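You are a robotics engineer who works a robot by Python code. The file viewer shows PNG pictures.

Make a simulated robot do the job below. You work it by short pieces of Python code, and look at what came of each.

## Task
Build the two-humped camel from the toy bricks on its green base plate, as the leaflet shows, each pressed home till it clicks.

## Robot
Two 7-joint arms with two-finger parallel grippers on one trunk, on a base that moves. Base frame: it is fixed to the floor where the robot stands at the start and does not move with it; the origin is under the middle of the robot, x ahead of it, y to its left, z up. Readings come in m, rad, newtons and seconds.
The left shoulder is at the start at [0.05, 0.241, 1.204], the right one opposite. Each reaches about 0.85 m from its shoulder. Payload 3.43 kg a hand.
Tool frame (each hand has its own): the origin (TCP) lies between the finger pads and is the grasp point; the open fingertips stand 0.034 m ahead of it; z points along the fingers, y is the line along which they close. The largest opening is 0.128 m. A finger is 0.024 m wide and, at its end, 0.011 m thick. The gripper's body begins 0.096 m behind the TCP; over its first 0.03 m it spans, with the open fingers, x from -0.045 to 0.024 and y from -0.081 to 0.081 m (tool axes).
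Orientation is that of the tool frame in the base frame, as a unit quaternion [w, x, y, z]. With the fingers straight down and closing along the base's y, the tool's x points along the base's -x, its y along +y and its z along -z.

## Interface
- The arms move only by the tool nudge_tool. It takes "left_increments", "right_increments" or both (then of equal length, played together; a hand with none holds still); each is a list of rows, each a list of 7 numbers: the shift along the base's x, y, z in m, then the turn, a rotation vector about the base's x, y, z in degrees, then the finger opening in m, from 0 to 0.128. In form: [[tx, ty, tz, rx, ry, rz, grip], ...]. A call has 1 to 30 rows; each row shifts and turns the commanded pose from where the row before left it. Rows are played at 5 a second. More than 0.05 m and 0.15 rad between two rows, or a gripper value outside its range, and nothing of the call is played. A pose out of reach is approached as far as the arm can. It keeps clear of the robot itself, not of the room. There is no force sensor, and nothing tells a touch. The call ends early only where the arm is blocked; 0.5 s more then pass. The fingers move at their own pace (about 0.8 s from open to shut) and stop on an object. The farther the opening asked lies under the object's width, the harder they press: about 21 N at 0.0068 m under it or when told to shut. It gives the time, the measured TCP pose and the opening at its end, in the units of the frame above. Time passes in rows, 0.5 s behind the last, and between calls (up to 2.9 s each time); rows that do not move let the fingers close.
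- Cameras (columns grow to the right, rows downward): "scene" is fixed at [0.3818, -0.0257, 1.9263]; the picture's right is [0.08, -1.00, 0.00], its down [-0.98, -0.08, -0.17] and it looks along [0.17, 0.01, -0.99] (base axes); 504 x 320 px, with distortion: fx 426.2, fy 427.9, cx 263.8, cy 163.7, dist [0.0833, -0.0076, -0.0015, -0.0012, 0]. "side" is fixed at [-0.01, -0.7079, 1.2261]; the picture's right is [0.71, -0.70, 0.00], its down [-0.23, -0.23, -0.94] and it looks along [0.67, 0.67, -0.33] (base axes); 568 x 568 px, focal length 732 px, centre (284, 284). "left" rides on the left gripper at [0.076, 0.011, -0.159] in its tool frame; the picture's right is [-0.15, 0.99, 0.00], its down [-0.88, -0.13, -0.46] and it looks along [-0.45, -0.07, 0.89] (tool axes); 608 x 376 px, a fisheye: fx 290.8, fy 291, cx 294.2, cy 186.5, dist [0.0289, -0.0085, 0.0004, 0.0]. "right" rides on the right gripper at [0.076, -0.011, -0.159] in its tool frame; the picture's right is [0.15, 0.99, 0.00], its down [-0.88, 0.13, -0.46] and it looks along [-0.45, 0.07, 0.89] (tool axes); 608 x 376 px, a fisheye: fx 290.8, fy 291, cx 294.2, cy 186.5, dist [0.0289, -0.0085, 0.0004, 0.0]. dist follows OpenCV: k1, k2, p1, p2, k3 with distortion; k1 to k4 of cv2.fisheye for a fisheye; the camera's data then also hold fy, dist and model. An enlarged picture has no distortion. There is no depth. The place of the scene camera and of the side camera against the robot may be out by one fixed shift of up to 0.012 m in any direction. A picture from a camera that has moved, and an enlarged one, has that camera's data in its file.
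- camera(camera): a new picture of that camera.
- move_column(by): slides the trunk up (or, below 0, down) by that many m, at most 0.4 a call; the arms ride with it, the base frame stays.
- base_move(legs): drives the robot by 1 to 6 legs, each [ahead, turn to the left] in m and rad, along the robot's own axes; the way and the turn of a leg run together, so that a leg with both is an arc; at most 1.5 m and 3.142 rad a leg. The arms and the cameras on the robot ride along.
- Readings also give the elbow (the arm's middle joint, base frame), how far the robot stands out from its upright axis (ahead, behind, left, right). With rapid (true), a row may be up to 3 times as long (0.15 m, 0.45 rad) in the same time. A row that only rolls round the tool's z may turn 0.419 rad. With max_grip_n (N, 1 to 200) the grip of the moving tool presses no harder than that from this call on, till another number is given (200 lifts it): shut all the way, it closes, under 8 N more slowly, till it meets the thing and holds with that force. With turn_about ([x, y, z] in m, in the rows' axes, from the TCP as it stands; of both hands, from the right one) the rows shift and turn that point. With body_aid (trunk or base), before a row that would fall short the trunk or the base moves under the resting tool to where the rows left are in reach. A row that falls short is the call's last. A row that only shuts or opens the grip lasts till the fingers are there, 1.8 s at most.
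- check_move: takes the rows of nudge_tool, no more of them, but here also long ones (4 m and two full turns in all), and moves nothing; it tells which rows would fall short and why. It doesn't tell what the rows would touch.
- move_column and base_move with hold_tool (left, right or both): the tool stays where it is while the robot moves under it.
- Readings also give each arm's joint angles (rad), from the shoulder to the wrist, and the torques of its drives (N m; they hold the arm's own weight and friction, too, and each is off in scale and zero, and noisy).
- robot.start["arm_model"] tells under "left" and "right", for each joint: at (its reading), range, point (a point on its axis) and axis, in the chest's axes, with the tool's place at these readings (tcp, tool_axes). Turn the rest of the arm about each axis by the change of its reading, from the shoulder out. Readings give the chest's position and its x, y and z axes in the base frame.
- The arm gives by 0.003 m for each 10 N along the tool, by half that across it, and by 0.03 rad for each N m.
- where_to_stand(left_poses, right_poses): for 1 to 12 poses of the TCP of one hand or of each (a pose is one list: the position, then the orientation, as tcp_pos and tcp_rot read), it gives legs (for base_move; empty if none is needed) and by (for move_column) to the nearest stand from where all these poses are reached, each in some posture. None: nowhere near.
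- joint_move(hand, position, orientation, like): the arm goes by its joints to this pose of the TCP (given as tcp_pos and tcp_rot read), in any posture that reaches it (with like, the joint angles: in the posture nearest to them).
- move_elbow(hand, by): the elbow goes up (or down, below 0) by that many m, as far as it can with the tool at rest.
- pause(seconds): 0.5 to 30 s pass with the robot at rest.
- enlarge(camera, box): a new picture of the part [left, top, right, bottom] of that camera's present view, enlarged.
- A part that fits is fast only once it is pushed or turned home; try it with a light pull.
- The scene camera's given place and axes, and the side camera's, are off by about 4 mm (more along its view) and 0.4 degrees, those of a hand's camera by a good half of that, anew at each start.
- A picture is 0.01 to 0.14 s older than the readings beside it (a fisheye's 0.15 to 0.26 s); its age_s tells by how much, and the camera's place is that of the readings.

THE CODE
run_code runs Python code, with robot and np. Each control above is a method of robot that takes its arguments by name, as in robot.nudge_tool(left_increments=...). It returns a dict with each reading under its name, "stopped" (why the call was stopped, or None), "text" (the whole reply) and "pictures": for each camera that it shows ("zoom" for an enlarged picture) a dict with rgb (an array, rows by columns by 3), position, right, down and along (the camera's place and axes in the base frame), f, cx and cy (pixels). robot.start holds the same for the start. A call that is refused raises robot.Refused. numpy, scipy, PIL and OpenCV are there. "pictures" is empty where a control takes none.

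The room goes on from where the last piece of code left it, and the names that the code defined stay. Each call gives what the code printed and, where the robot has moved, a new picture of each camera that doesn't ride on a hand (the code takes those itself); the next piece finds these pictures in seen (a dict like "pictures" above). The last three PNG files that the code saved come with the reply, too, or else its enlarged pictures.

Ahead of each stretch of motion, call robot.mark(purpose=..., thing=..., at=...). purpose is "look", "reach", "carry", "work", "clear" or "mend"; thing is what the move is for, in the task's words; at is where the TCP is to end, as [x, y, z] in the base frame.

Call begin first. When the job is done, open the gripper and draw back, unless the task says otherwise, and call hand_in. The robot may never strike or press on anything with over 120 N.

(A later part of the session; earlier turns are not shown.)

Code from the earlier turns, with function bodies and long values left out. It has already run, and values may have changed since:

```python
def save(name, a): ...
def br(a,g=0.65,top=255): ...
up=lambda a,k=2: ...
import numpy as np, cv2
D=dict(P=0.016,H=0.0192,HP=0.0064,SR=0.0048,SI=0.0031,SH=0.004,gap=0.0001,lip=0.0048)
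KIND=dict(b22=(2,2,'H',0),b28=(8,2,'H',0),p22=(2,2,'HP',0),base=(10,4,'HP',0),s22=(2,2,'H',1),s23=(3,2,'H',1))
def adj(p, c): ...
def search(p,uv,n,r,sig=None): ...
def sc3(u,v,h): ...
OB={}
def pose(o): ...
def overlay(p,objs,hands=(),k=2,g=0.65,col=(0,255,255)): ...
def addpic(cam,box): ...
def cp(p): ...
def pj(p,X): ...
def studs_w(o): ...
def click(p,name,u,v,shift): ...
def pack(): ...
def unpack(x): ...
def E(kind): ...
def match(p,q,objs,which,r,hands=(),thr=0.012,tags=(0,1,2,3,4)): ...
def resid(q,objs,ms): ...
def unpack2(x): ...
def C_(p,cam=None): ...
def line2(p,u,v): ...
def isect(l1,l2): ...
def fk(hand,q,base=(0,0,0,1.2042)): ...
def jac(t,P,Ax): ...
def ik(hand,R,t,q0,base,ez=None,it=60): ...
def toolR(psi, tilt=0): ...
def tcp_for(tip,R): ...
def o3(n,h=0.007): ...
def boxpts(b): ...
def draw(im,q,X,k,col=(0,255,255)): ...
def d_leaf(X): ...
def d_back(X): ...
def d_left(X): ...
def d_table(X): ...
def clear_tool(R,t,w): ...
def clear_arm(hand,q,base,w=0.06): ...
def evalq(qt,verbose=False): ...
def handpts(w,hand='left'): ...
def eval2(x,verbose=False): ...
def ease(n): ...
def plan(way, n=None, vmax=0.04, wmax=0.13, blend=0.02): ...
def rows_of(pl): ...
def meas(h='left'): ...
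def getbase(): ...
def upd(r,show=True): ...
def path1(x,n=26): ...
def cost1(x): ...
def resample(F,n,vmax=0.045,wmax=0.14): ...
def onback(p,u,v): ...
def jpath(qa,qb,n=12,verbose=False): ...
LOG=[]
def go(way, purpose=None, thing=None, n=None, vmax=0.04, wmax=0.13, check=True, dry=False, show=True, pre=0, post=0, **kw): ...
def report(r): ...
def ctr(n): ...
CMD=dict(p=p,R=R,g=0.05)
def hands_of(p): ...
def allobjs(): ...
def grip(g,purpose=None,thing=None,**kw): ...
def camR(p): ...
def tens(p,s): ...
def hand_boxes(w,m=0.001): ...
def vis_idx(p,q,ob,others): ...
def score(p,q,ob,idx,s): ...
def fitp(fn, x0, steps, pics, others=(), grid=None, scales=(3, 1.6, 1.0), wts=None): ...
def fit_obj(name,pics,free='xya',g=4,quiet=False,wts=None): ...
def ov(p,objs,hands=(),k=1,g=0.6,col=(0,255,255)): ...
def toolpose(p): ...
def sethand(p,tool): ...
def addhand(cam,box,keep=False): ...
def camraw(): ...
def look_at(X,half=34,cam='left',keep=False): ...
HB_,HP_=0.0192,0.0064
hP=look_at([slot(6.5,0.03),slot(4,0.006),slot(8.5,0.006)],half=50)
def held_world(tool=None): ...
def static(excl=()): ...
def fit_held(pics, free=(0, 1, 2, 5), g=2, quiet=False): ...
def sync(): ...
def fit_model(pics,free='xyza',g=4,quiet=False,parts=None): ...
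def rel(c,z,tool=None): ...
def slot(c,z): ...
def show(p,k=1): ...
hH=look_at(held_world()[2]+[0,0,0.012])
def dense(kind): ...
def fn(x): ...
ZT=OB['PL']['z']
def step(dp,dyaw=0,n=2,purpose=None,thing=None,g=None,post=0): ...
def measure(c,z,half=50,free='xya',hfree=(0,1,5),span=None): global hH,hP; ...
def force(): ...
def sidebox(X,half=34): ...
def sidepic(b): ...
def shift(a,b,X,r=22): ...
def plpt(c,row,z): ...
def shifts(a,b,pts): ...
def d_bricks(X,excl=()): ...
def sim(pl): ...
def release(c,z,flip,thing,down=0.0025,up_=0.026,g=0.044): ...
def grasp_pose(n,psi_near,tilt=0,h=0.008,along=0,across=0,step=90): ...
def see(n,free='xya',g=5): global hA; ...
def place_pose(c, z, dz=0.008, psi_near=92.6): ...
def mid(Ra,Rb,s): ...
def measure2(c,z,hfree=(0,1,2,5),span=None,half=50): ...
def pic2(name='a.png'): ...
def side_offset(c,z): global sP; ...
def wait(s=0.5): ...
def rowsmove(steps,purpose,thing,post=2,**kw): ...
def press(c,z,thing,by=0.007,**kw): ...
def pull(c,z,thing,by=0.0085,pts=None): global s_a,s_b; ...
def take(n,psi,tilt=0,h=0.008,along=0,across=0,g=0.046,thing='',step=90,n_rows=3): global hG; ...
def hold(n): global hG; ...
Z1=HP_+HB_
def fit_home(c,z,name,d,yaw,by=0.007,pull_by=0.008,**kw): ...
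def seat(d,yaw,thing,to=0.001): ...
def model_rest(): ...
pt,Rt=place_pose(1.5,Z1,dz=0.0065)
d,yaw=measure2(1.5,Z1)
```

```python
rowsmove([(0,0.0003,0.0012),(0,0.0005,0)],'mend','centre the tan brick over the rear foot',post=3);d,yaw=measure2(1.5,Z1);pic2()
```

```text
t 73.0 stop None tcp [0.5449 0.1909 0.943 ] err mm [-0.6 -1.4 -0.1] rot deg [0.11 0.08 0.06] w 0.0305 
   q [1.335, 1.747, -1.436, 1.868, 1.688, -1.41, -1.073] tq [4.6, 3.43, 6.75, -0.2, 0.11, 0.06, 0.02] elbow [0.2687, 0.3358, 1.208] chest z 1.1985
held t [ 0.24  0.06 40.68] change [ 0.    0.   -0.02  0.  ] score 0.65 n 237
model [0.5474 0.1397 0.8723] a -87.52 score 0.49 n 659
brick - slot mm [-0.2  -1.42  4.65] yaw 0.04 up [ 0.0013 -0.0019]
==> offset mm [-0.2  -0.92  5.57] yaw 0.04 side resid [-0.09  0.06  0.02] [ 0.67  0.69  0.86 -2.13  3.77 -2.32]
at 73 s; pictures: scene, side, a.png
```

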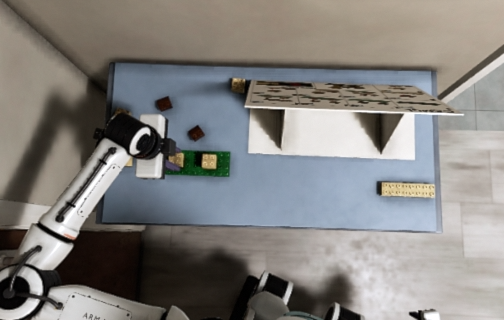

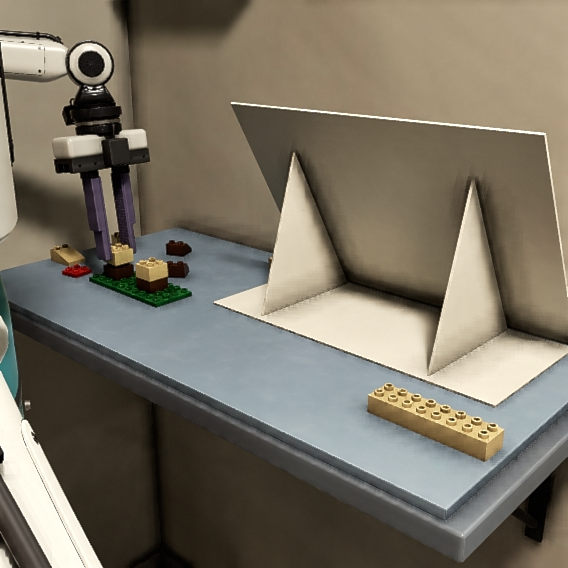

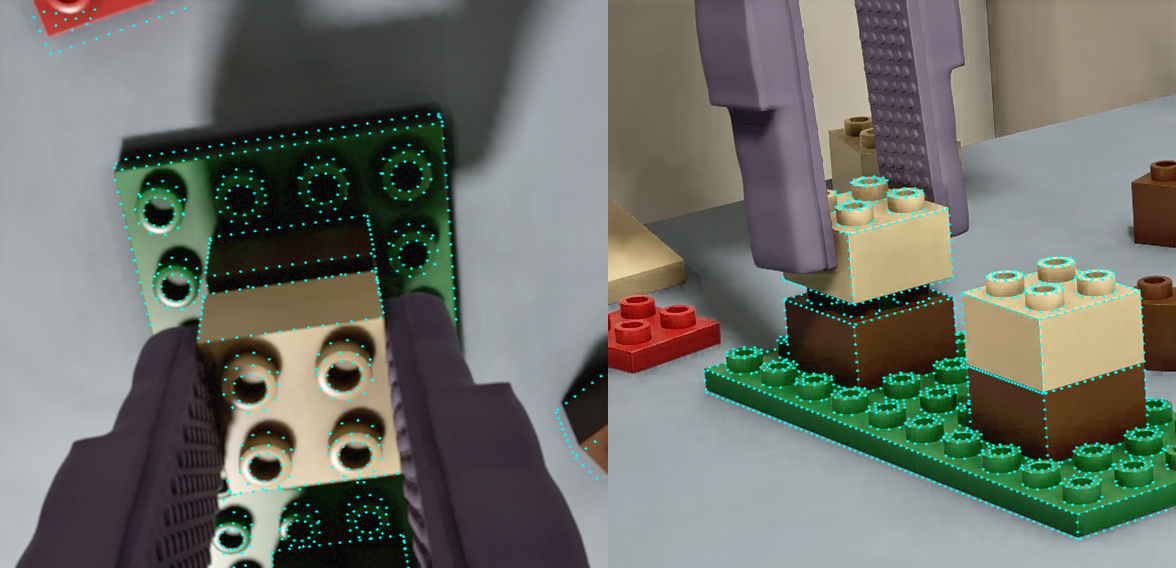

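```python
rowsmove([(0.0001,0.0010,-0.0003)],'mend','centre the tan brick over the rear foot',post=3);d,yaw=measure2(1.5,Z1);pic2()
if np.hypot(d[0]+0.0001,d[1])<0.0005: d,yaw,ok=fit_home(1.5,Z1,'tan brick of the rear leg',np.array([0,min(d[1],0),d[2]]),0)
```

```text
t 73.9 stop None tcp [0.5454 0.191  0.9424] err mm [-0.2 -2.3 -0.4] rot deg [0.27 0.09 0.22] w 0.0305 
   q [1.335, 1.749, -1.436, 1.866, 1.689, -1.41, -1.077] tq [4.8, 3.58, 6.36, -0.29, 0.09, -0.03, 0.02] elbow [0.2673, 0.3338, 1.2067] chest z 1.1985
held t [ 0.27  0.06 40.6 ] change [ 0.04 -0.   -0.08 -0.64] score 0.65 n 239
model [0.5482 0.1378 0.8715] a -87.36 score 0.48 n 642
brick - slot mm [-0.34  0.77  4.94] yaw 0.08 up [ 0.0016 -0.0047]
==> offset mm [-0.3   0.98  5.38] yaw 0.08 side resid [ 0.08 -0.03  0.04] [ 0.67  0.7  -0.67 -0.94  4.64 -5.49]
at 74 s; pictures: scene, side, a.png
```

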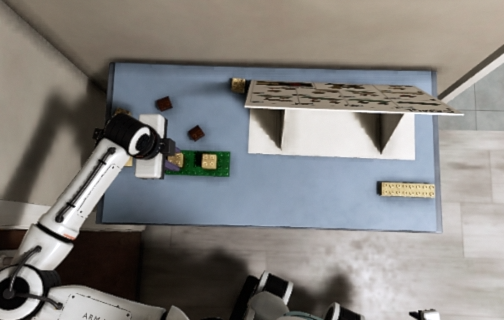

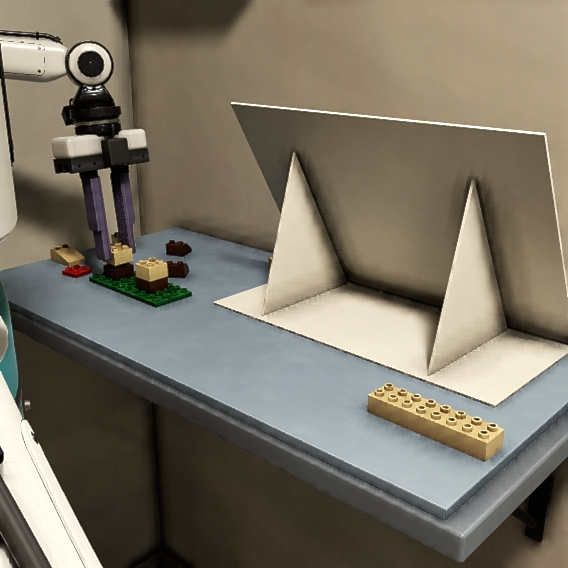

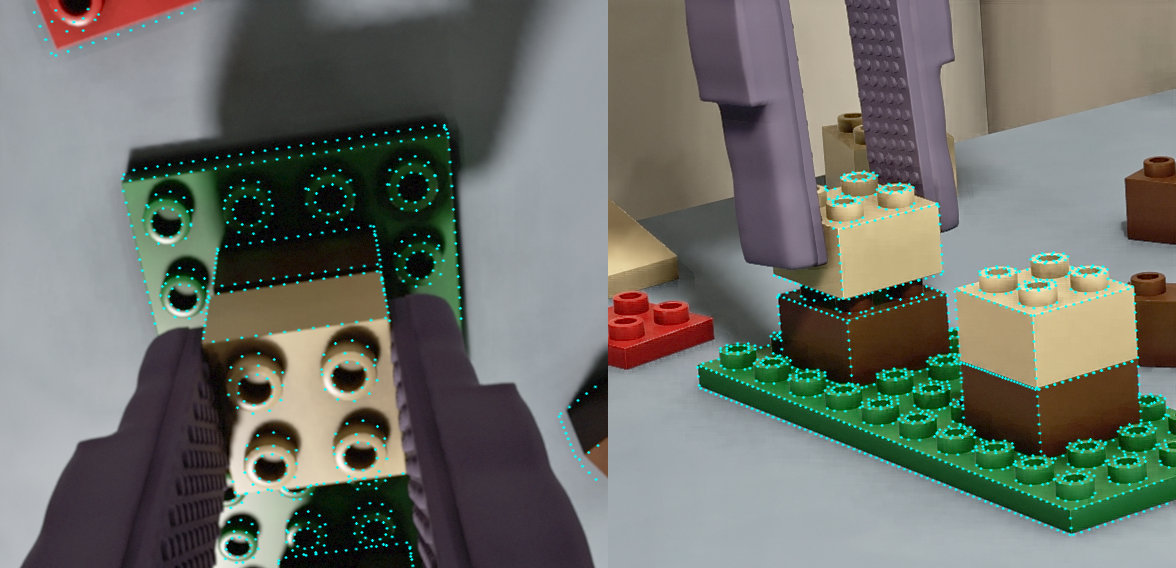

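```python
d,yaw,ok=fit_home(1.5,Z1,'tan brick of the rear leg',np.array([-0.0001,0.0009,d[2]]),0)
```

```text
t 75.0 stop None tcp [0.5458 0.1904 0.9423] err mm [ 0.1 -2.   3.9] rot deg [0.27 0.09 0.14] w 0.0305 
   q [1.332, 1.745, -1.44, 1.866, 1.686, -1.403, -1.077] tq [3.93, 2.2, 5.22, -0.47, 0.02, 0.09, 0.04] elbow [0.2683, 0.3364, 1.2088] chest z 1.1986
held t [ 0.25  0.07 40.64] change [-0.02  0.01  0.05  1.23] score 0.65 n 238
model [0.5484 0.1383 0.8736] a -87.39 score 0.49 n 652
brick - slot mm [-0.22 -0.36  2.69] yaw -0.03 up [ 0.0014 -0.0046]
==> offset mm [-0.2  -0.13  3.15] yaw -0.03 side resid [ 0.02 -0.    0.03] [ 0.67  0.69 -0.52 -2.93  3.18 -6.37]
t 75.9 stop None tcp [0.5449 0.1913 0.939 ] err mm [-0.8 -1.1  7.6] rot deg [ 0.28 -0.24  0.08] w 0.0305 
   q [1.325, 1.747, -1.445, 1.868, 1.682, -1.388, -1.077] tq [1.83, 2.57, 3.42, 0.07, 0.21, -0.11, 0.04] elbow [0.2683, 0.3364, 1.2088] chest z 1.1988
held t [ 0.24  0.07 40.67] change [-0.02  0.    0.03 -1.13] score 0.66 n 237
model [0.5477 0.1392 0.8736] a -87.52 score 0.49 n 669
brick - slot mm [-0.26 -0.41 -0.65] yaw 0.10 up [-0.0042 -0.0048]
==> offset mm [-0.2  -0.06  0.07] yaw 0.10 side resid [ 0.11 -0.04  0.06] [ 0.68  0.69  0.5  -3.11  3.13 -3.37]
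t 76.6 stop None tcp [0.5457 0.1917 0.9399] err mm [ 0.  -0.7  0.5] rot deg [0.26 0.25 0.13] w 0.0305 
   q [1.325, 1.745, -1.438, 1.868, 1.686, -1.4, -1.075] tq [5.23, 2.68, 6.81, -0.74, 0.16, -0.02, 0.04] elbow [0.2683, 0.3364, 1.2088] chest z 1.1997
plate_c9 right/up mm [-0.53  1.31  0.94]
plate_c0 right/up mm [-0.77  1.42  0.92]
plate_c4 right/up mm [-0.69  1.34  0.94]
brick right/up mm [-0.55  1.32  0.96]
at 77 s; pictures: scene, side, a.png, b.png
```

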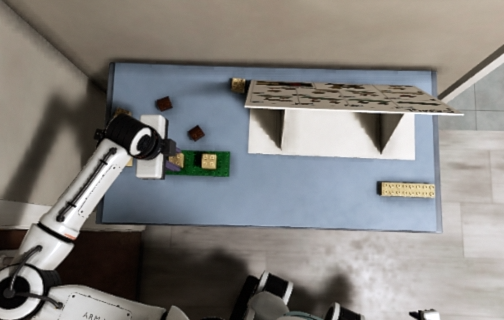

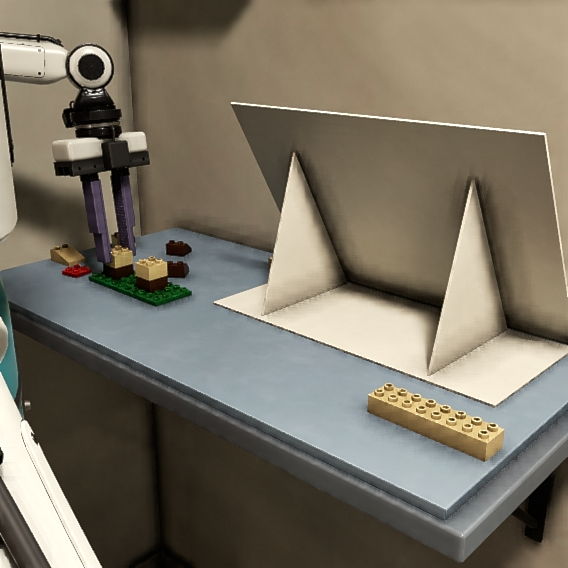

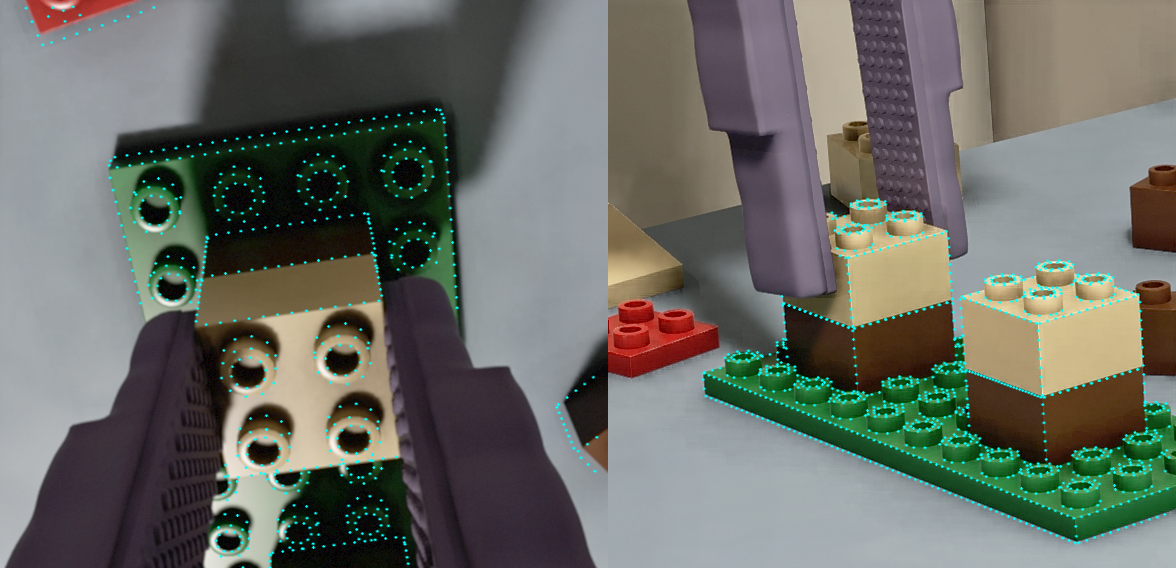

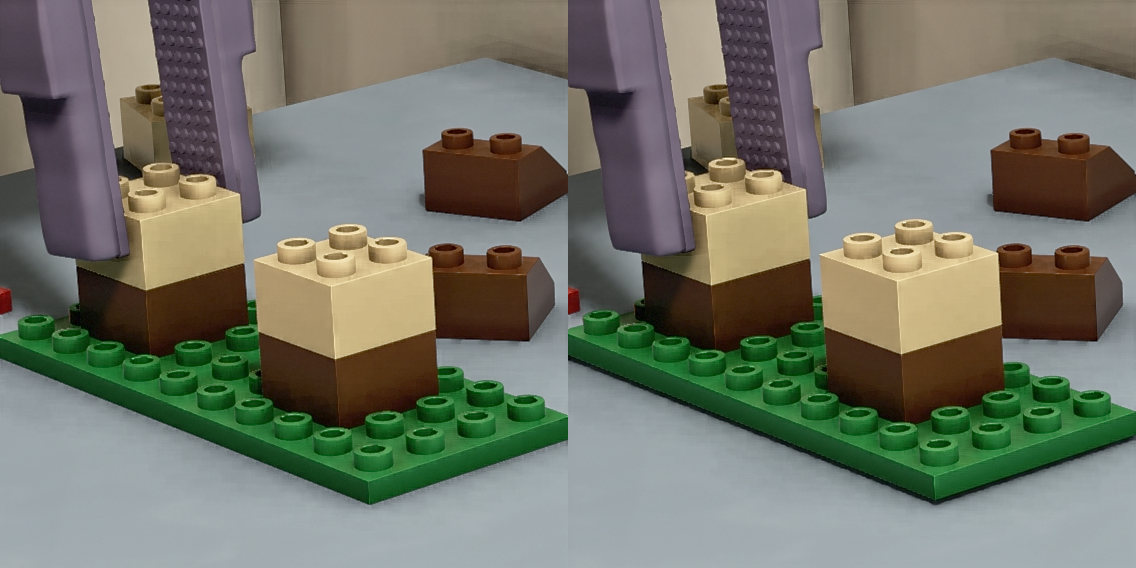

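```python
release(1.5,Z1,0,'tan brick of the rear leg',down=0.002,up_=0.034);OB['PL'].update(x=0.5478,y=0.1392,z=ZT,a=np.radians(-87.45));sync()
pg,Rg=grasp_pose('BD',92,0,h=0.033,along=-0.008,step=180)
go([(np.array([0.512,0.07,0.985]),mid(CMD['R'],Rg,0.5),0.046),(pg+[-0.004,0.06,0.022],Rg,0.048),(pg,Rg,0.048)],'reach','long tan body brick',post=3)
def corners(n):
    k,R,t=pose(OB[n]);nx,ny,hk,_=KIND[k];return boxpts((-nx*.008,nx*.008,-ny*.008,ny*.008,0,D[hk]))@R.T+t
hA=look_at(corners('BD'));fit_obj('BD',[hA],g=5);save('a.png',show(hA))
```

```text
t 78.5 stop None tcp [0.5443 0.1903 0.9715] err mm [-1.4 -2.1  0.1] rot deg [0.27 0.09 0.14] w 0.0449 
   q [1.354, 1.754, -1.36, 1.874, 1.712, -1.499, -1.061] tq [4.34, 3.04, 6.13, -0.35, 0.16, -0.04, -0.05] elbow [0.2668, 0.3365, 1.2084] chest z 1.1998
fingers to bricks (0.0123, 'BD', 17) held to bricks None
20 rows; clear leaf/back/left/table [0.0451 0.1959 0.0761 0.0317] ik 0.000 [ 1.45 -0.02 -1.46  1.16  1.41 -1.62 -0.03] [ 0.4782 -0.0936  1.1636] every row is in reach
t 82.6 stop None tcp [ 0.5154 -0.3922  0.9415] err mm [-2.  -0.7  1.8] rot deg [-0.08 -0.24  0.21] w 0.0477 
   q [1.484, -0.016, -1.522, 1.166, 1.468, -1.581, -0.012] tq [15.95, 0.31, 6.25, 0.7, -0.12, 0.03, 0.13] elbow [0.4793, -0.0923, 1.1752] chest z 1.2023
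BD fit [ 0.518  -0.3832  0.8727] a -87.96 score 0.66 n 873
at 83 s; pictures: scene, side, a.png
```

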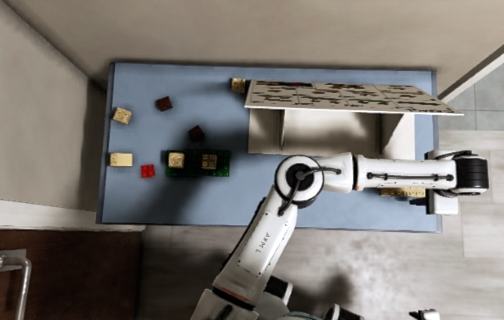

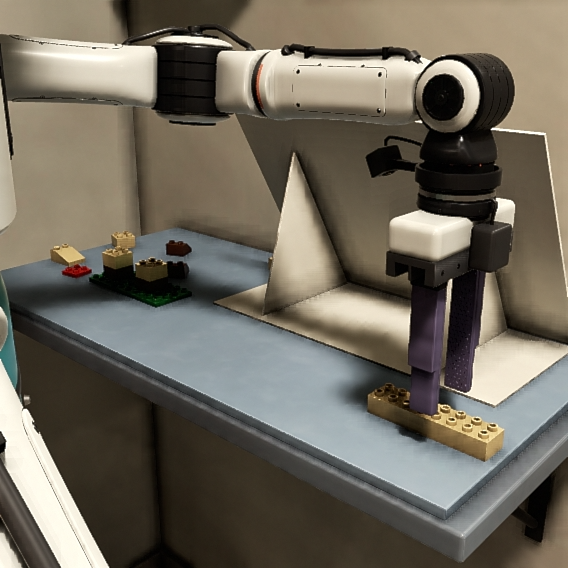

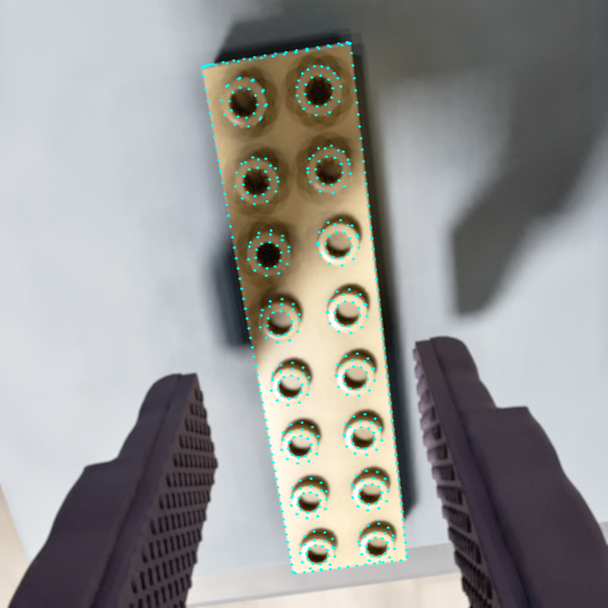

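```python
def held_corners():
    k,R,t=held_world();nx,ny,hk,_=KIND[k];return boxpts((-nx*.008,nx*.008,-ny*.008,ny*.008,0,D[hk]))@R.T+t
def measure(c,z,half=50,free='xya',hfree=(0,1,5),span=None):
    global hP,hH
    X=[slot(c,z+0.022),slot(max(c-2.5,0),0.006),slot(min(c+2,9),0.006)] if span is None else span
    hP=look_at(X,half=half);hH=look_at(held_corners())
    fit_held([hH],free=hfree,g=1);fit_model([hP],free=free,g=3);return rel(c,z)
take('BD',92,0,h=0.005,along=-0.008,thing='long tan body brick',step=180)
hH=look_at(held_corners());fit_held([hH],free=(0,1,2,5),g=1)
Z2=HP_+2*HB_
pt,Rt=place_pose(3.5,Z2,dz=0.007)
go([(CMD['p']+[-0.003,0.004,0.035],CMD['R'],0),(np.array([0.512,-0.06,0.99]),Rt,0),(np.array([0.525,0.06,0.985]),Rt,0),(pt+[0,0,0.014],Rt,0),(pt,Rt,0)],'carry','long tan body brick onto both legs',post=3)
SPAN=[slot(-0.7,Z2+0.03),slot(7.7,Z2+0.03),slot(-0.7,0),slot(9,0)]
d,yaw=measure2(3.5,Z2,span=SPAN,hfree=(0,1,2,4,5));pic2()
```

```text
fingers to bricks (0.0069, 'BD', 2) held to bricks None
clear [0.0519 0.2511 0.335  0.0037]
t 84.1 stop None tcp [ 0.518  -0.3916  0.9132] err mm [-0.3 -0.4  1.5] rot deg [-0.08 -0.08  0.07] w 0.0307 
   q [1.435, -0.019, -1.543, 1.145, 1.433, -1.539, -0.028] tq [15.81, -0.68, 6.31, 0.64, -0.05, -0.11, 0.11] elbow [0.4756, -0.0939, 1.1596] chest z 1.2023
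BD fit [ 0.5178 -0.3831  0.8727] a -88.12 score 0.62 n 371
held t [ 8.45  0.06 40.67] change [-0.06 -0.01  0.16 -0.28] score 0.62 n 371
held t [ 8.7   0.17 40.14] change [ 0.25  0.11 -0.53 -0.85] score 0.64 n 835
fingers to bricks (0.0142, 'T3', 17) held to bricks (0.0026, 'T3', 17)
20 rows; clear leaf/back/left/table [0.0329 0.1965 0.0866 0.0037] ik 0.000 [ 1.43  1.62 -1.44  1.98  1.57 -1.56 -0.82] [0.3057 0.3254 1.2043] every row is in reach
t 88.2 stop None tcp [0.5471 0.1467 0.9662] err mm [-0.2  0.2  1.6] rot deg [ 0.   -0.16 -0.06] w 0.0306 
   q [1.386, 1.623, -1.395, 1.984, 1.573, -1.559, -0.822] tq [6.91, 2.22, 6.64, -0.12, 0.05, -0.09, 0.07] elbow [0.3038, 0.3264, 1.2083] chest z 1.2026
held t [ 8.57  0.13 40.31] change [-0.13 -0.04  0.17  3.17 -0.74] score 0.70 n 826
model [0.5473 0.139  0.8734] a -87.55 score 0.55 n 528
brick - slot mm [0.33 0.27 7.71] yaw 0.09 up [-0.0027 -0.0032]
==> offset mm [0.41 0.25 7.79] yaw 0.09 side resid [ 0.2  -0.11  0.04] [ 0.63  0.7   0.26 -2.82  1.3  -3.23]
at 88 s; pictures: scene, side, a.png
```

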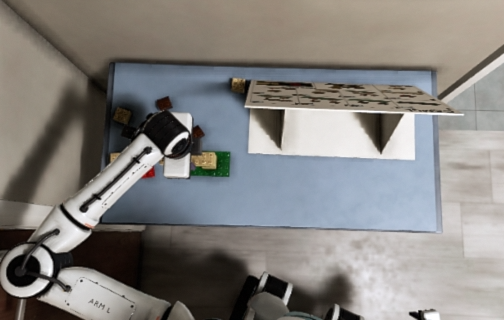

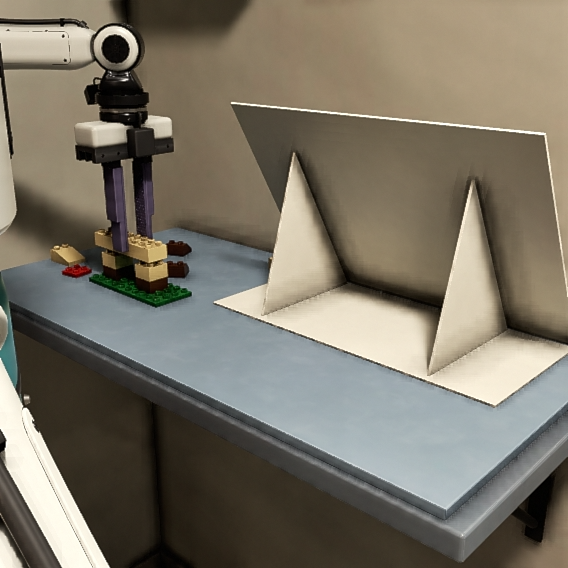

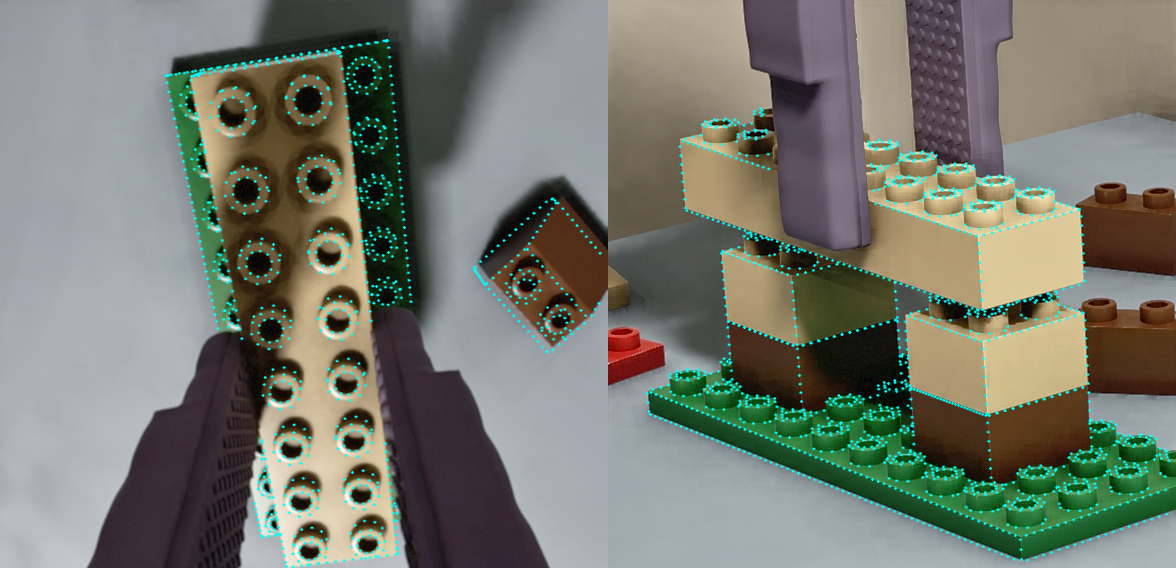

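```python
KW=dict(span=SPAN,hfree=(0,1,2,4,5))
rowsmove([(-0.0006,-0.0002,-0.0014,-0.08),(0,0,-0.001)],'carry','long tan body brick onto both legs',post=3);d,yaw=measure2(3.5,Z2,**KW);pic2()
```

```text
t 89.3 stop None tcp [0.547  0.147  0.9637] err mm [0.3 0.7 1.5] rot deg [ 0.   -0.16  0.02] w 0.0306 
   q [1.382, 1.625, -1.398, 1.988, 1.571, -1.552, -0.82] tq [6.39, 2.5, 6.66, -0.04, 0.01, -0.07, 0.03] elbow [0.303, 0.3223, 1.2058] chest z 1.2026
held t [ 8.58  0.09 40.28] change [ 0.01 -0.04 -0.03 -0.61  0.52] score 0.69 n 827
model [0.5484 0.1394 0.8728] a -87.60 score 0.58 n 570
brick - slot mm [-0.95  0.21  5.84] yaw 0.11 up [-0.0027 -0.0026]
==> offset mm [-0.86  0.09  5.67] yaw 0.11 side resid [ 0.26 -0.15  0.03] [ 0.63  0.7  -0.47 -2.47 -0.23 -2.66]
at 89 s; pictures: scene, side, a.png
```

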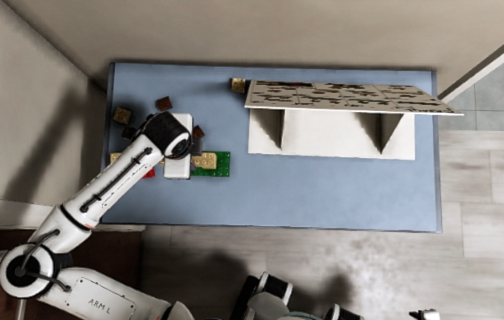

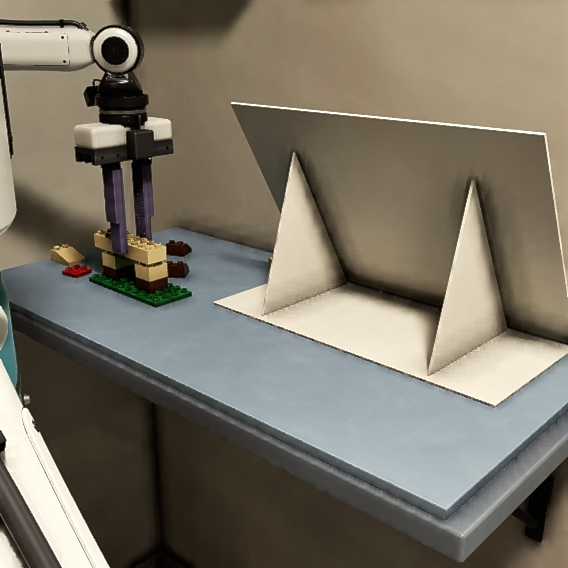

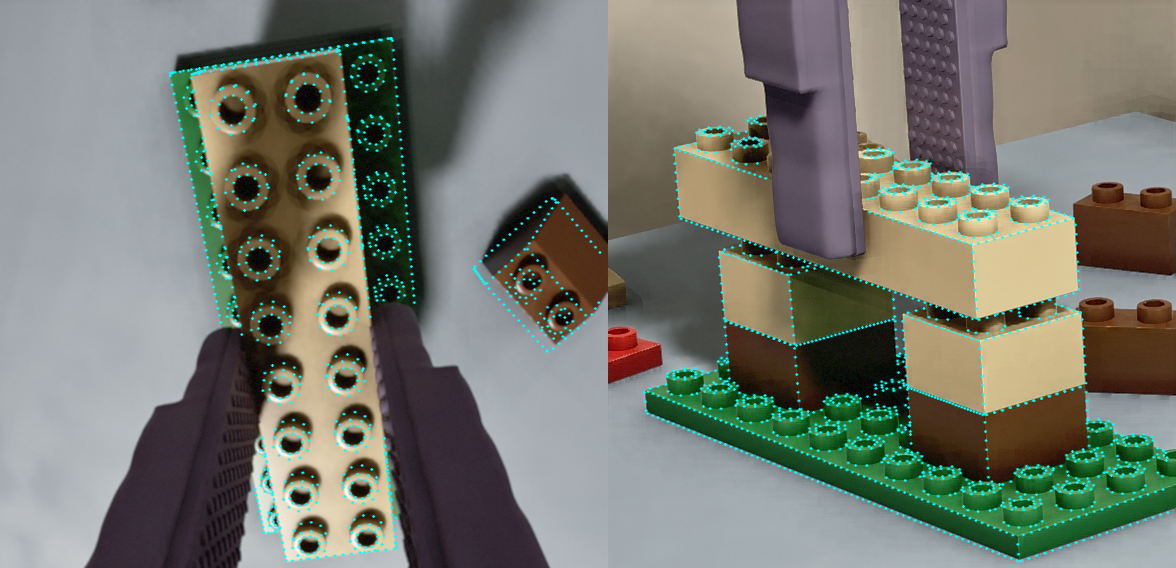

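```python
seat(np.array([-0.00035,0.0001,d[2]]),0.05,'set the body brick on both legs',to=0.0008);d,yaw=measure2(3.5,Z2,**KW);pic2()
```

```text
t 90.4 stop None tcp [0.5461 0.1451 0.962 ] err mm [-1.  -1.1  4.6] rot deg [-0.08 -0.24  0.07] w 0.0306 
   q [1.377, 1.625, -1.4, 1.986, 1.569, -1.543, -0.82] tq [4.02, 1.64, 4.62, -0.12, -0.02, 0.05, 0.06] elbow [0.303, 0.3223, 1.2058] chest z 1.2027
held t [ 8.59  0.1  40.21] change [ 0.01  0.   -0.07 -0.28 -0.31] score 0.69 n 828
model [0.5475 0.1389 0.8732] a -87.54 score 0.58 n 580
brick - slot mm [-0.84 -1.2   3.73] yaw 0.06 up [-0.0042 -0.001 ]
==> offset mm [-0.76 -1.19  3.9 ] yaw 0.06 side resid [ 0.2  -0.11  0.04] [ 0.66  0.7   0.02 -2.63  0.59 -3.77]
at 90 s; pictures: scene, side, a.png
```

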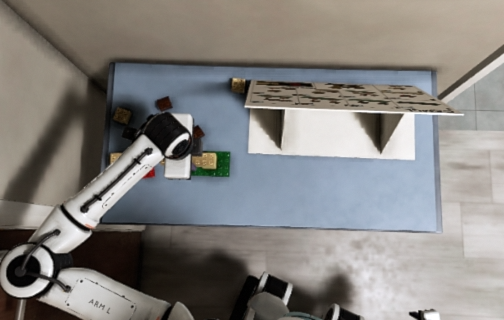

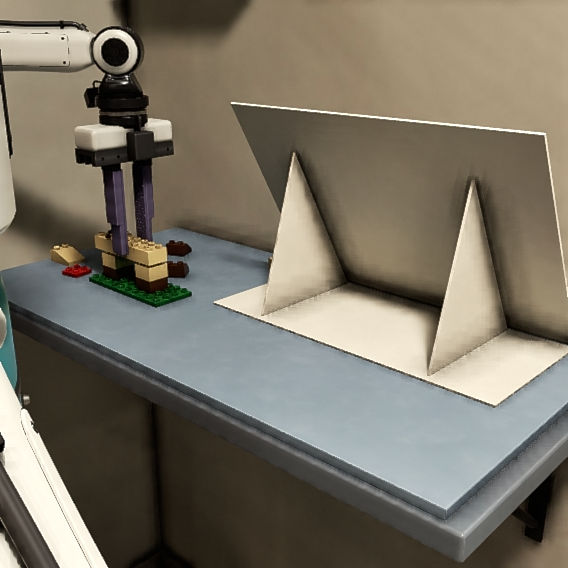

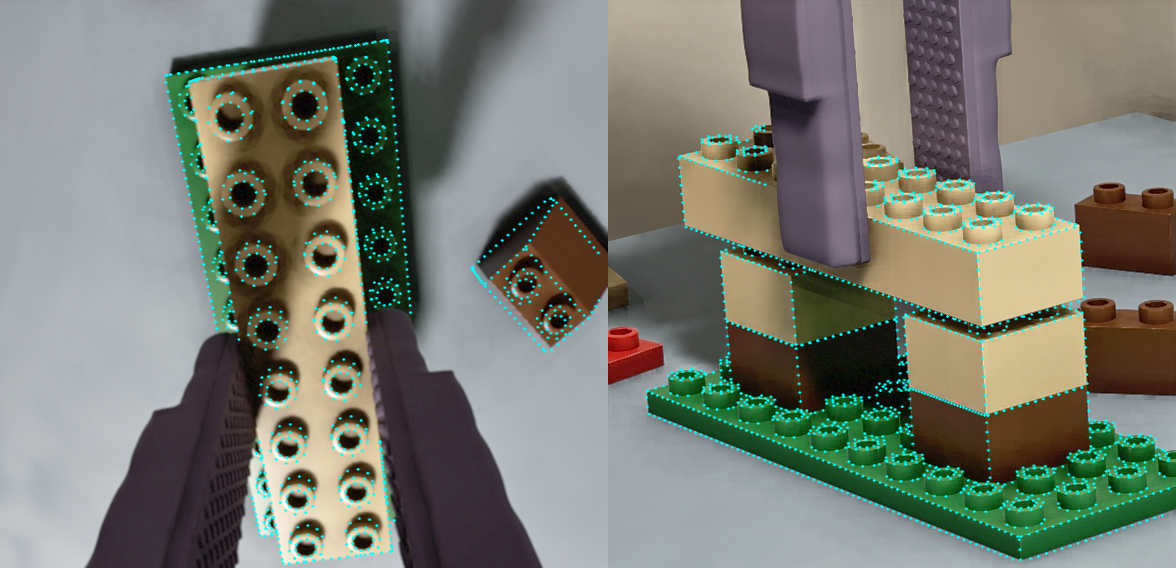

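```python
rowsmove([(0.00025,0.0007,0),(0.00025,0.0007,0)],'work','guide the body brick onto its studs',post=3);d,yaw=measure2(3.5,Z2,**KW);pic2()
```

```text
t 91.5 stop None tcp [0.5463 0.1452 0.962 ] err mm [-1.3 -2.4  4.6] rot deg [-0.16 -0.17  0.07] w 0.0306 
   q [1.377, 1.621, -1.4, 1.983, 1.571, -1.545, -0.822] tq [4.48, 2.03, 4.91, -0.6, -0.59, 0.16, 0.04] elbow [0.3067, 0.3259, 1.2047] chest z 1.2019
held t [ 8.57  0.07 40.21] change [-0.02 -0.03  0.   -0.08  0.01] score 0.70 n 829
model [0.5476 0.1388 0.8733] a -87.55 score 0.58 n 582
brick - slot mm [-0.82 -1.17  3.69] yaw 0.07 up [-0.0028  0.0006]
==> offset mm [-0.72 -1.16  3.88] yaw 0.07 side resid [ 0.24 -0.14  0.05] [ 0.66  0.7  -0.04 -2.62  0.29 -3.38]
at 92 s; pictures: scene, side, a.png
```

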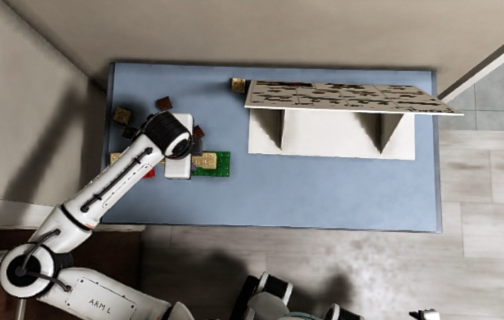

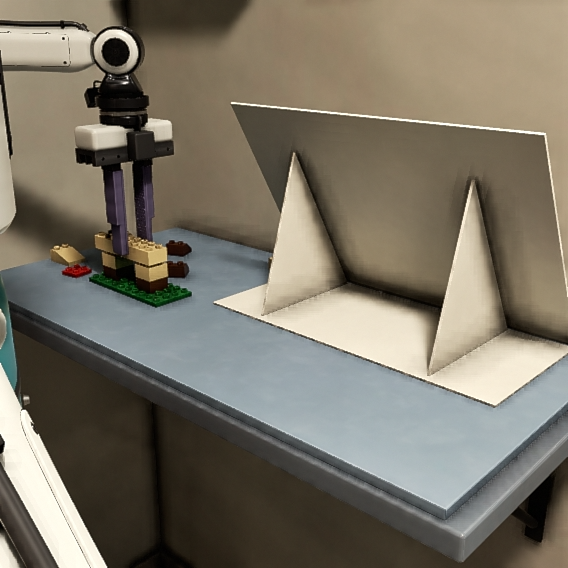

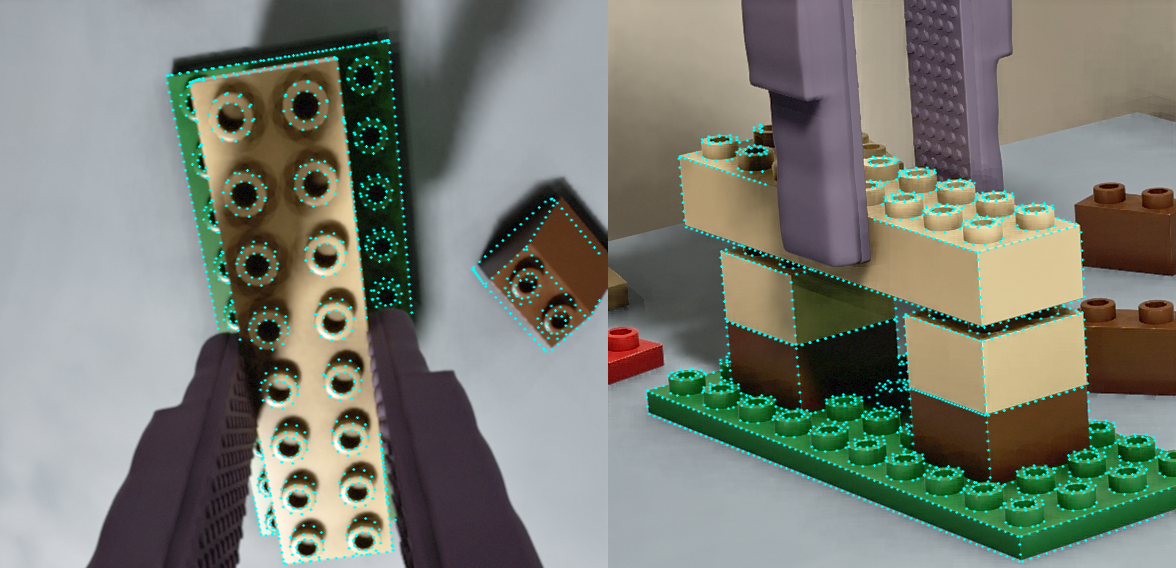

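```python
rowsmove([(0,0,0.0025),(0,0,0.0015)],'mend','centre the body brick over both legs',post=3);d,yaw=measure2(3.5,Z2,**KW);pic2()
for l in LOG[-8:]: print(l[0],np.round(l[1]*1000,1),np.round(l[2]*1000,1),l[5])
```

```text
t 92.6 stop None tcp [0.5468 0.1449 0.9632] err mm [-0.8 -2.7  1.8] rot deg [ 0.17 -0.32  0.07] w 0.0306 
   q [1.377, 1.625, -1.396, 1.988, 1.571, -1.55, -0.82] tq [6.55, 2.0, 6.41, -0.4, 0.0, -0.07, 0.0] elbow [0.3038, 0.3274, 1.2054] chest z 1.2019
held t [ 8.55  0.12 40.24] change [-0.02  0.05  0.02 -0.33 -0.8 ] score 0.70 n 828
model [0.5484 0.1375 0.8726] a -87.64 score 0.58 n 568
brick - slot mm [-1.    0.04  5.59] yaw 0.21 up [-0.0055 -0.0048]
==> offset mm [-0.91 -0.23  5.02] yaw 0.21 side resid [ 0.29 -0.18  0.02] [ 0.64  0.69 -1.72 -1.72  1.3  -1.94]
78.5 [545.7 192.4 971.4] [544.3 190.3 971.5] [1.354, 1.754, -1.36, 1.874, 1.712, -1.499, -1.061]
82.6 [ 517.4 -391.5  939.7] [ 515.4 -392.2  941.5] [1.484, -0.016, -1.522, 1.166, 1.468, -1.581, -0.012]
84.1 [ 518.3 -391.2  911.7] [ 518.  -391.6  913.2] [1.435, -0.019, -1.543, 1.145, 1.433, -1.539, -0.028]
88.2 [547.3 146.5 964.6] [547.1 146.7 966.2] [1.386, 1.623, -1.395, 1.984, 1.573, -1.559, -0.822]
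89.3 [546.7 146.3 962.2] [547.  147.  963.7] [1.382, 1.625, -1.398, 1.988, 1.571, -1.552, -0.82]
90.4 [547.1 146.2 957.4] [546.1 145.1 962. ] [1.377, 1.625, -1.4, 1.986, 1.569, -1.543, -0.82]
91.5 [547.6 147.6 957.4] [546.3 145.2 962. ] [1.377, 1.621, -1.4, 1.983, 1.571, -1.545, -0.822]
92.6 [547.6 147.6 961.4] [546.8 144.9 963.2] [1.377, 1.625, -1.396, 1.988, 1.571, -1.55, -0.82]
at 93 s; pictures: scene, side, a.png
```

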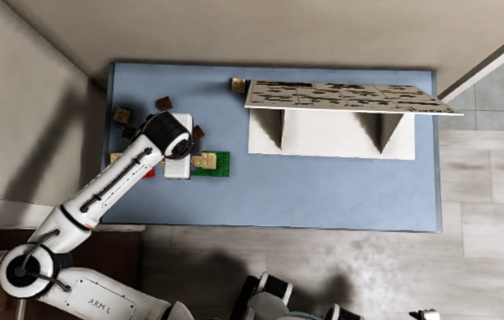

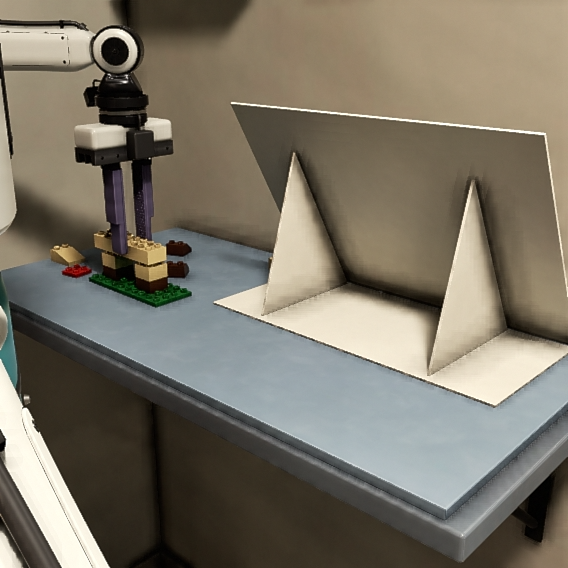

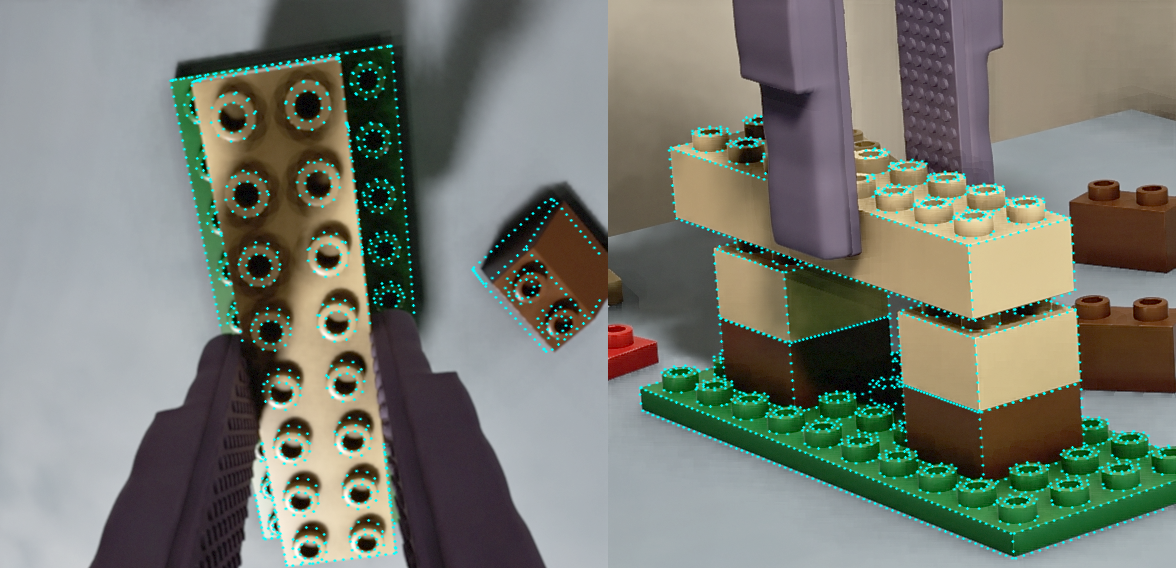

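```python
rowsmove([(0.0005,0.0005,-0.0008,-0.1),(0,0,-0.001),(0,0,-0.0012),(0,0,-0.001)],'work','set the body brick on both legs',post=2);d,yaw=measure2(3.5,Z2,**KW);pic2()
```

```text
t 93.9 stop None tcp [0.5463 0.1472 0.9618] err mm [-1.8 -0.9  4.4] rot deg [ 0.09 -0.4   0.17] w 0.0306 
   q [1.374, 1.625, -1.398, 1.983, 1.567, -1.541, -0.824] tq [4.85, 1.91, 4.97, -0.35, 0.07, -0.07, 0.11] elbow [0.3038, 0.3274, 1.2054] chest z 1.2019
held t [ 8.55  0.12 40.24] change [ 0.   -0.    0.    0.16 -0.19] score 0.69 n 828
model [0.5474 0.1397 0.8733] a -87.61 score 0.55 n 532
brick - slot mm [-0.42  0.12  3.51] yaw 0.19 up [-0.0069 -0.0036]
==> offset mm [-0.33  0.01  3.37] yaw 0.19 side resid [ 0.27 -0.16  0.04] [ 0.66  0.7   0.43 -2.62  0.76 -2.7 ]
at 94 s; pictures: scene, side, a.png
```

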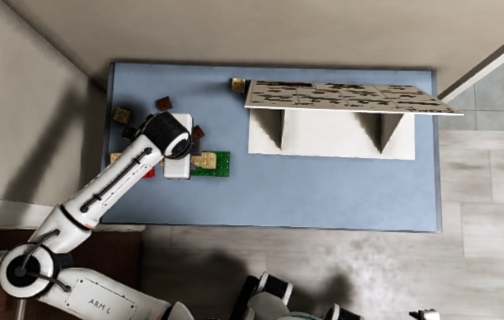

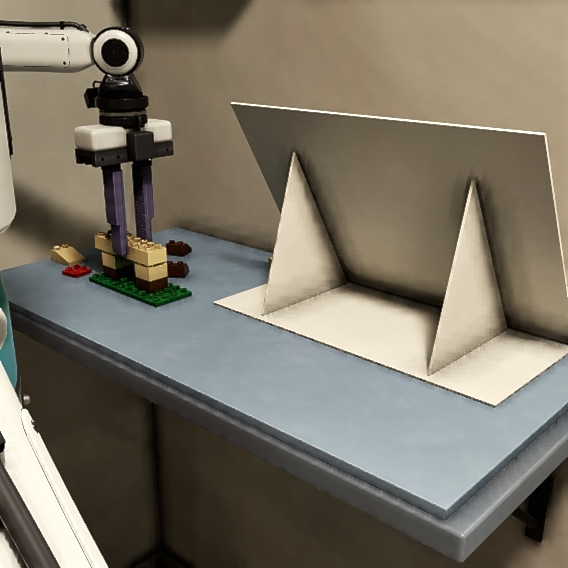

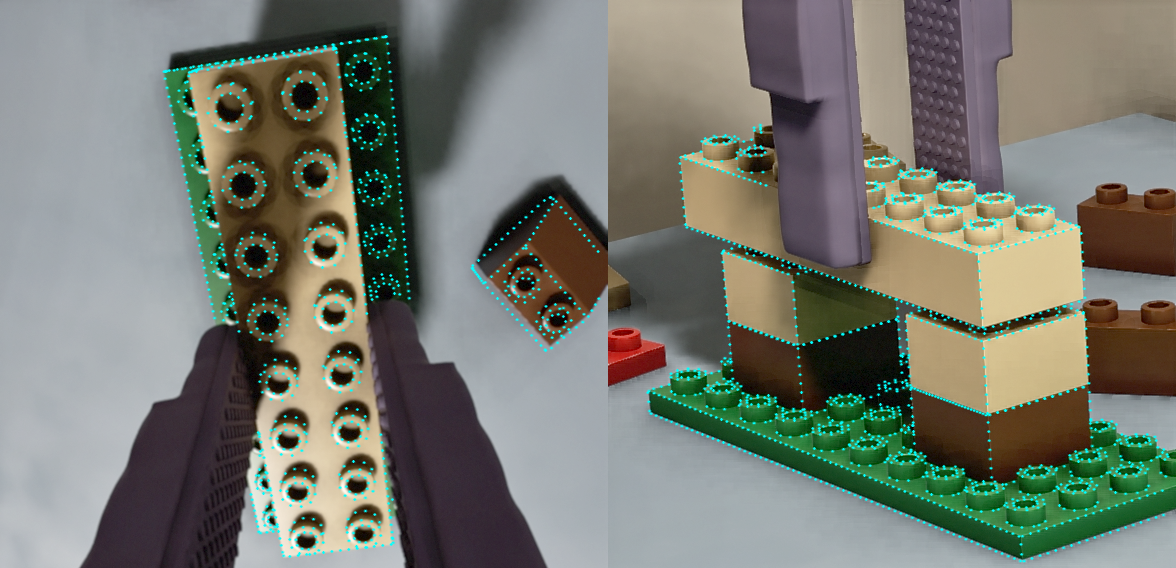

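```python
rowsmove([(0,0,-0.004),(0,0,-0.003),(0,0,-0.002)],'work','press the body brick home',post=2);d,yaw=measure2(3.5,Z2,**KW);pic2()
```

```text
t 95.0 stop None tcp [0.5464 0.147  0.9578] err mm [-1.7 -1.1  9.4] rot deg [ 0.09 -0.4   0.01] w 0.0306 
   q [1.363, 1.623, -1.401, 1.977, 1.562, -1.527, -0.829] tq [1.52, 1.3, 1.42, -0.02, -0.24, 0.47, 0.11] elbow [0.303, 0.3263, 1.2045] chest z 1.2031
held t [ 8.89  0.01 40.84] change [ 0.34 -0.11  0.6  17.2   2.27] score 0.67 n 826
model [0.5474 0.1396 0.8729] a -87.55 score 0.57 n 556
brick - slot mm [-0.37  0.41 -0.71] yaw -0.16 up [-0.0062 -0.0208]
==> offset mm [-0.15  0.74  0.6 ] yaw -0.16 side resid [ 0.5  -0.27  0.14] [ 0.66  0.55  0.4  -2.27  1.35 -3.5 ]
at 95 s; pictures: scene, side, a.png
```

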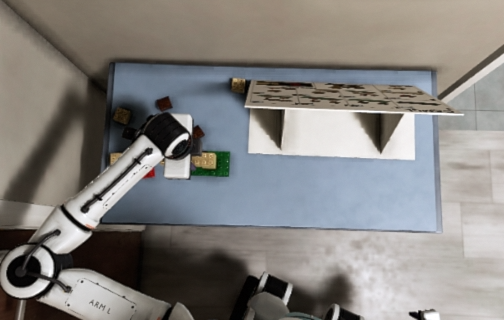

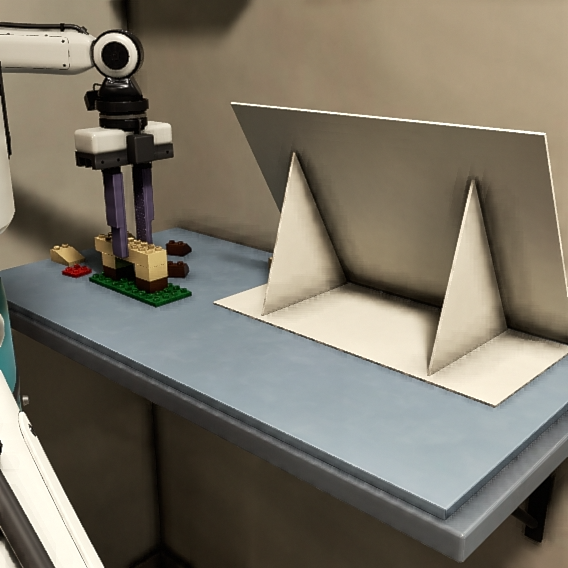

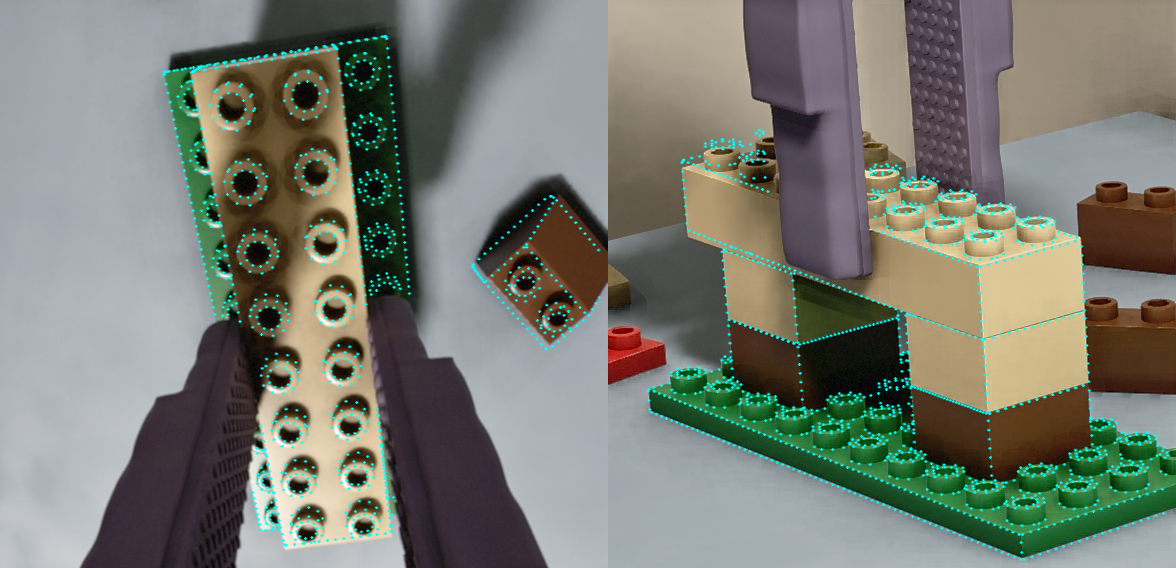

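```python
wait(0.5);d,yaw=measure2(3.5,Z2,**KW);pic2()
z_=sidepic(sidebox([slot(-0.5,0.03),slot(7.5,0.02),slot(3,0.07)],half=30));save('b.png',up(br(z_['rgb'])))
```

```text
t 95.5 stop None tcp [0.5464 0.147  0.9578] err mm [-1.7 -1.1  9.4] rot deg [ 0.09 -0.4   0.01] w 0.0306 
   q [1.363, 1.623, -1.401, 1.977, 1.562, -1.527, -0.829] tq [1.7, 1.09, 1.26, -0.5, -0.18, 0.5, 0.06] elbow [0.303, 0.3263, 1.2045] chest z 1.203
held t [ 8.5   0.07 40.28] change [ -0.39   0.06  -0.56 -19.91  -2.04] score 0.69 n 828
model [0.5473 0.1395 0.8728] a -87.59 score 0.56 n 524
brick - slot mm [-0.29  0.04 -0.11] yaw -0.00 up [-0.0071 -0.0009]
==> offset mm [-0.2  -0.01 -0.08] yaw -0.00 side resid [ 0.26 -0.15  0.04] [ 0.65  0.7   0.42 -2.22  1.36 -2.71]
at 96 s; pictures: scene, side, a.png, b.png
```

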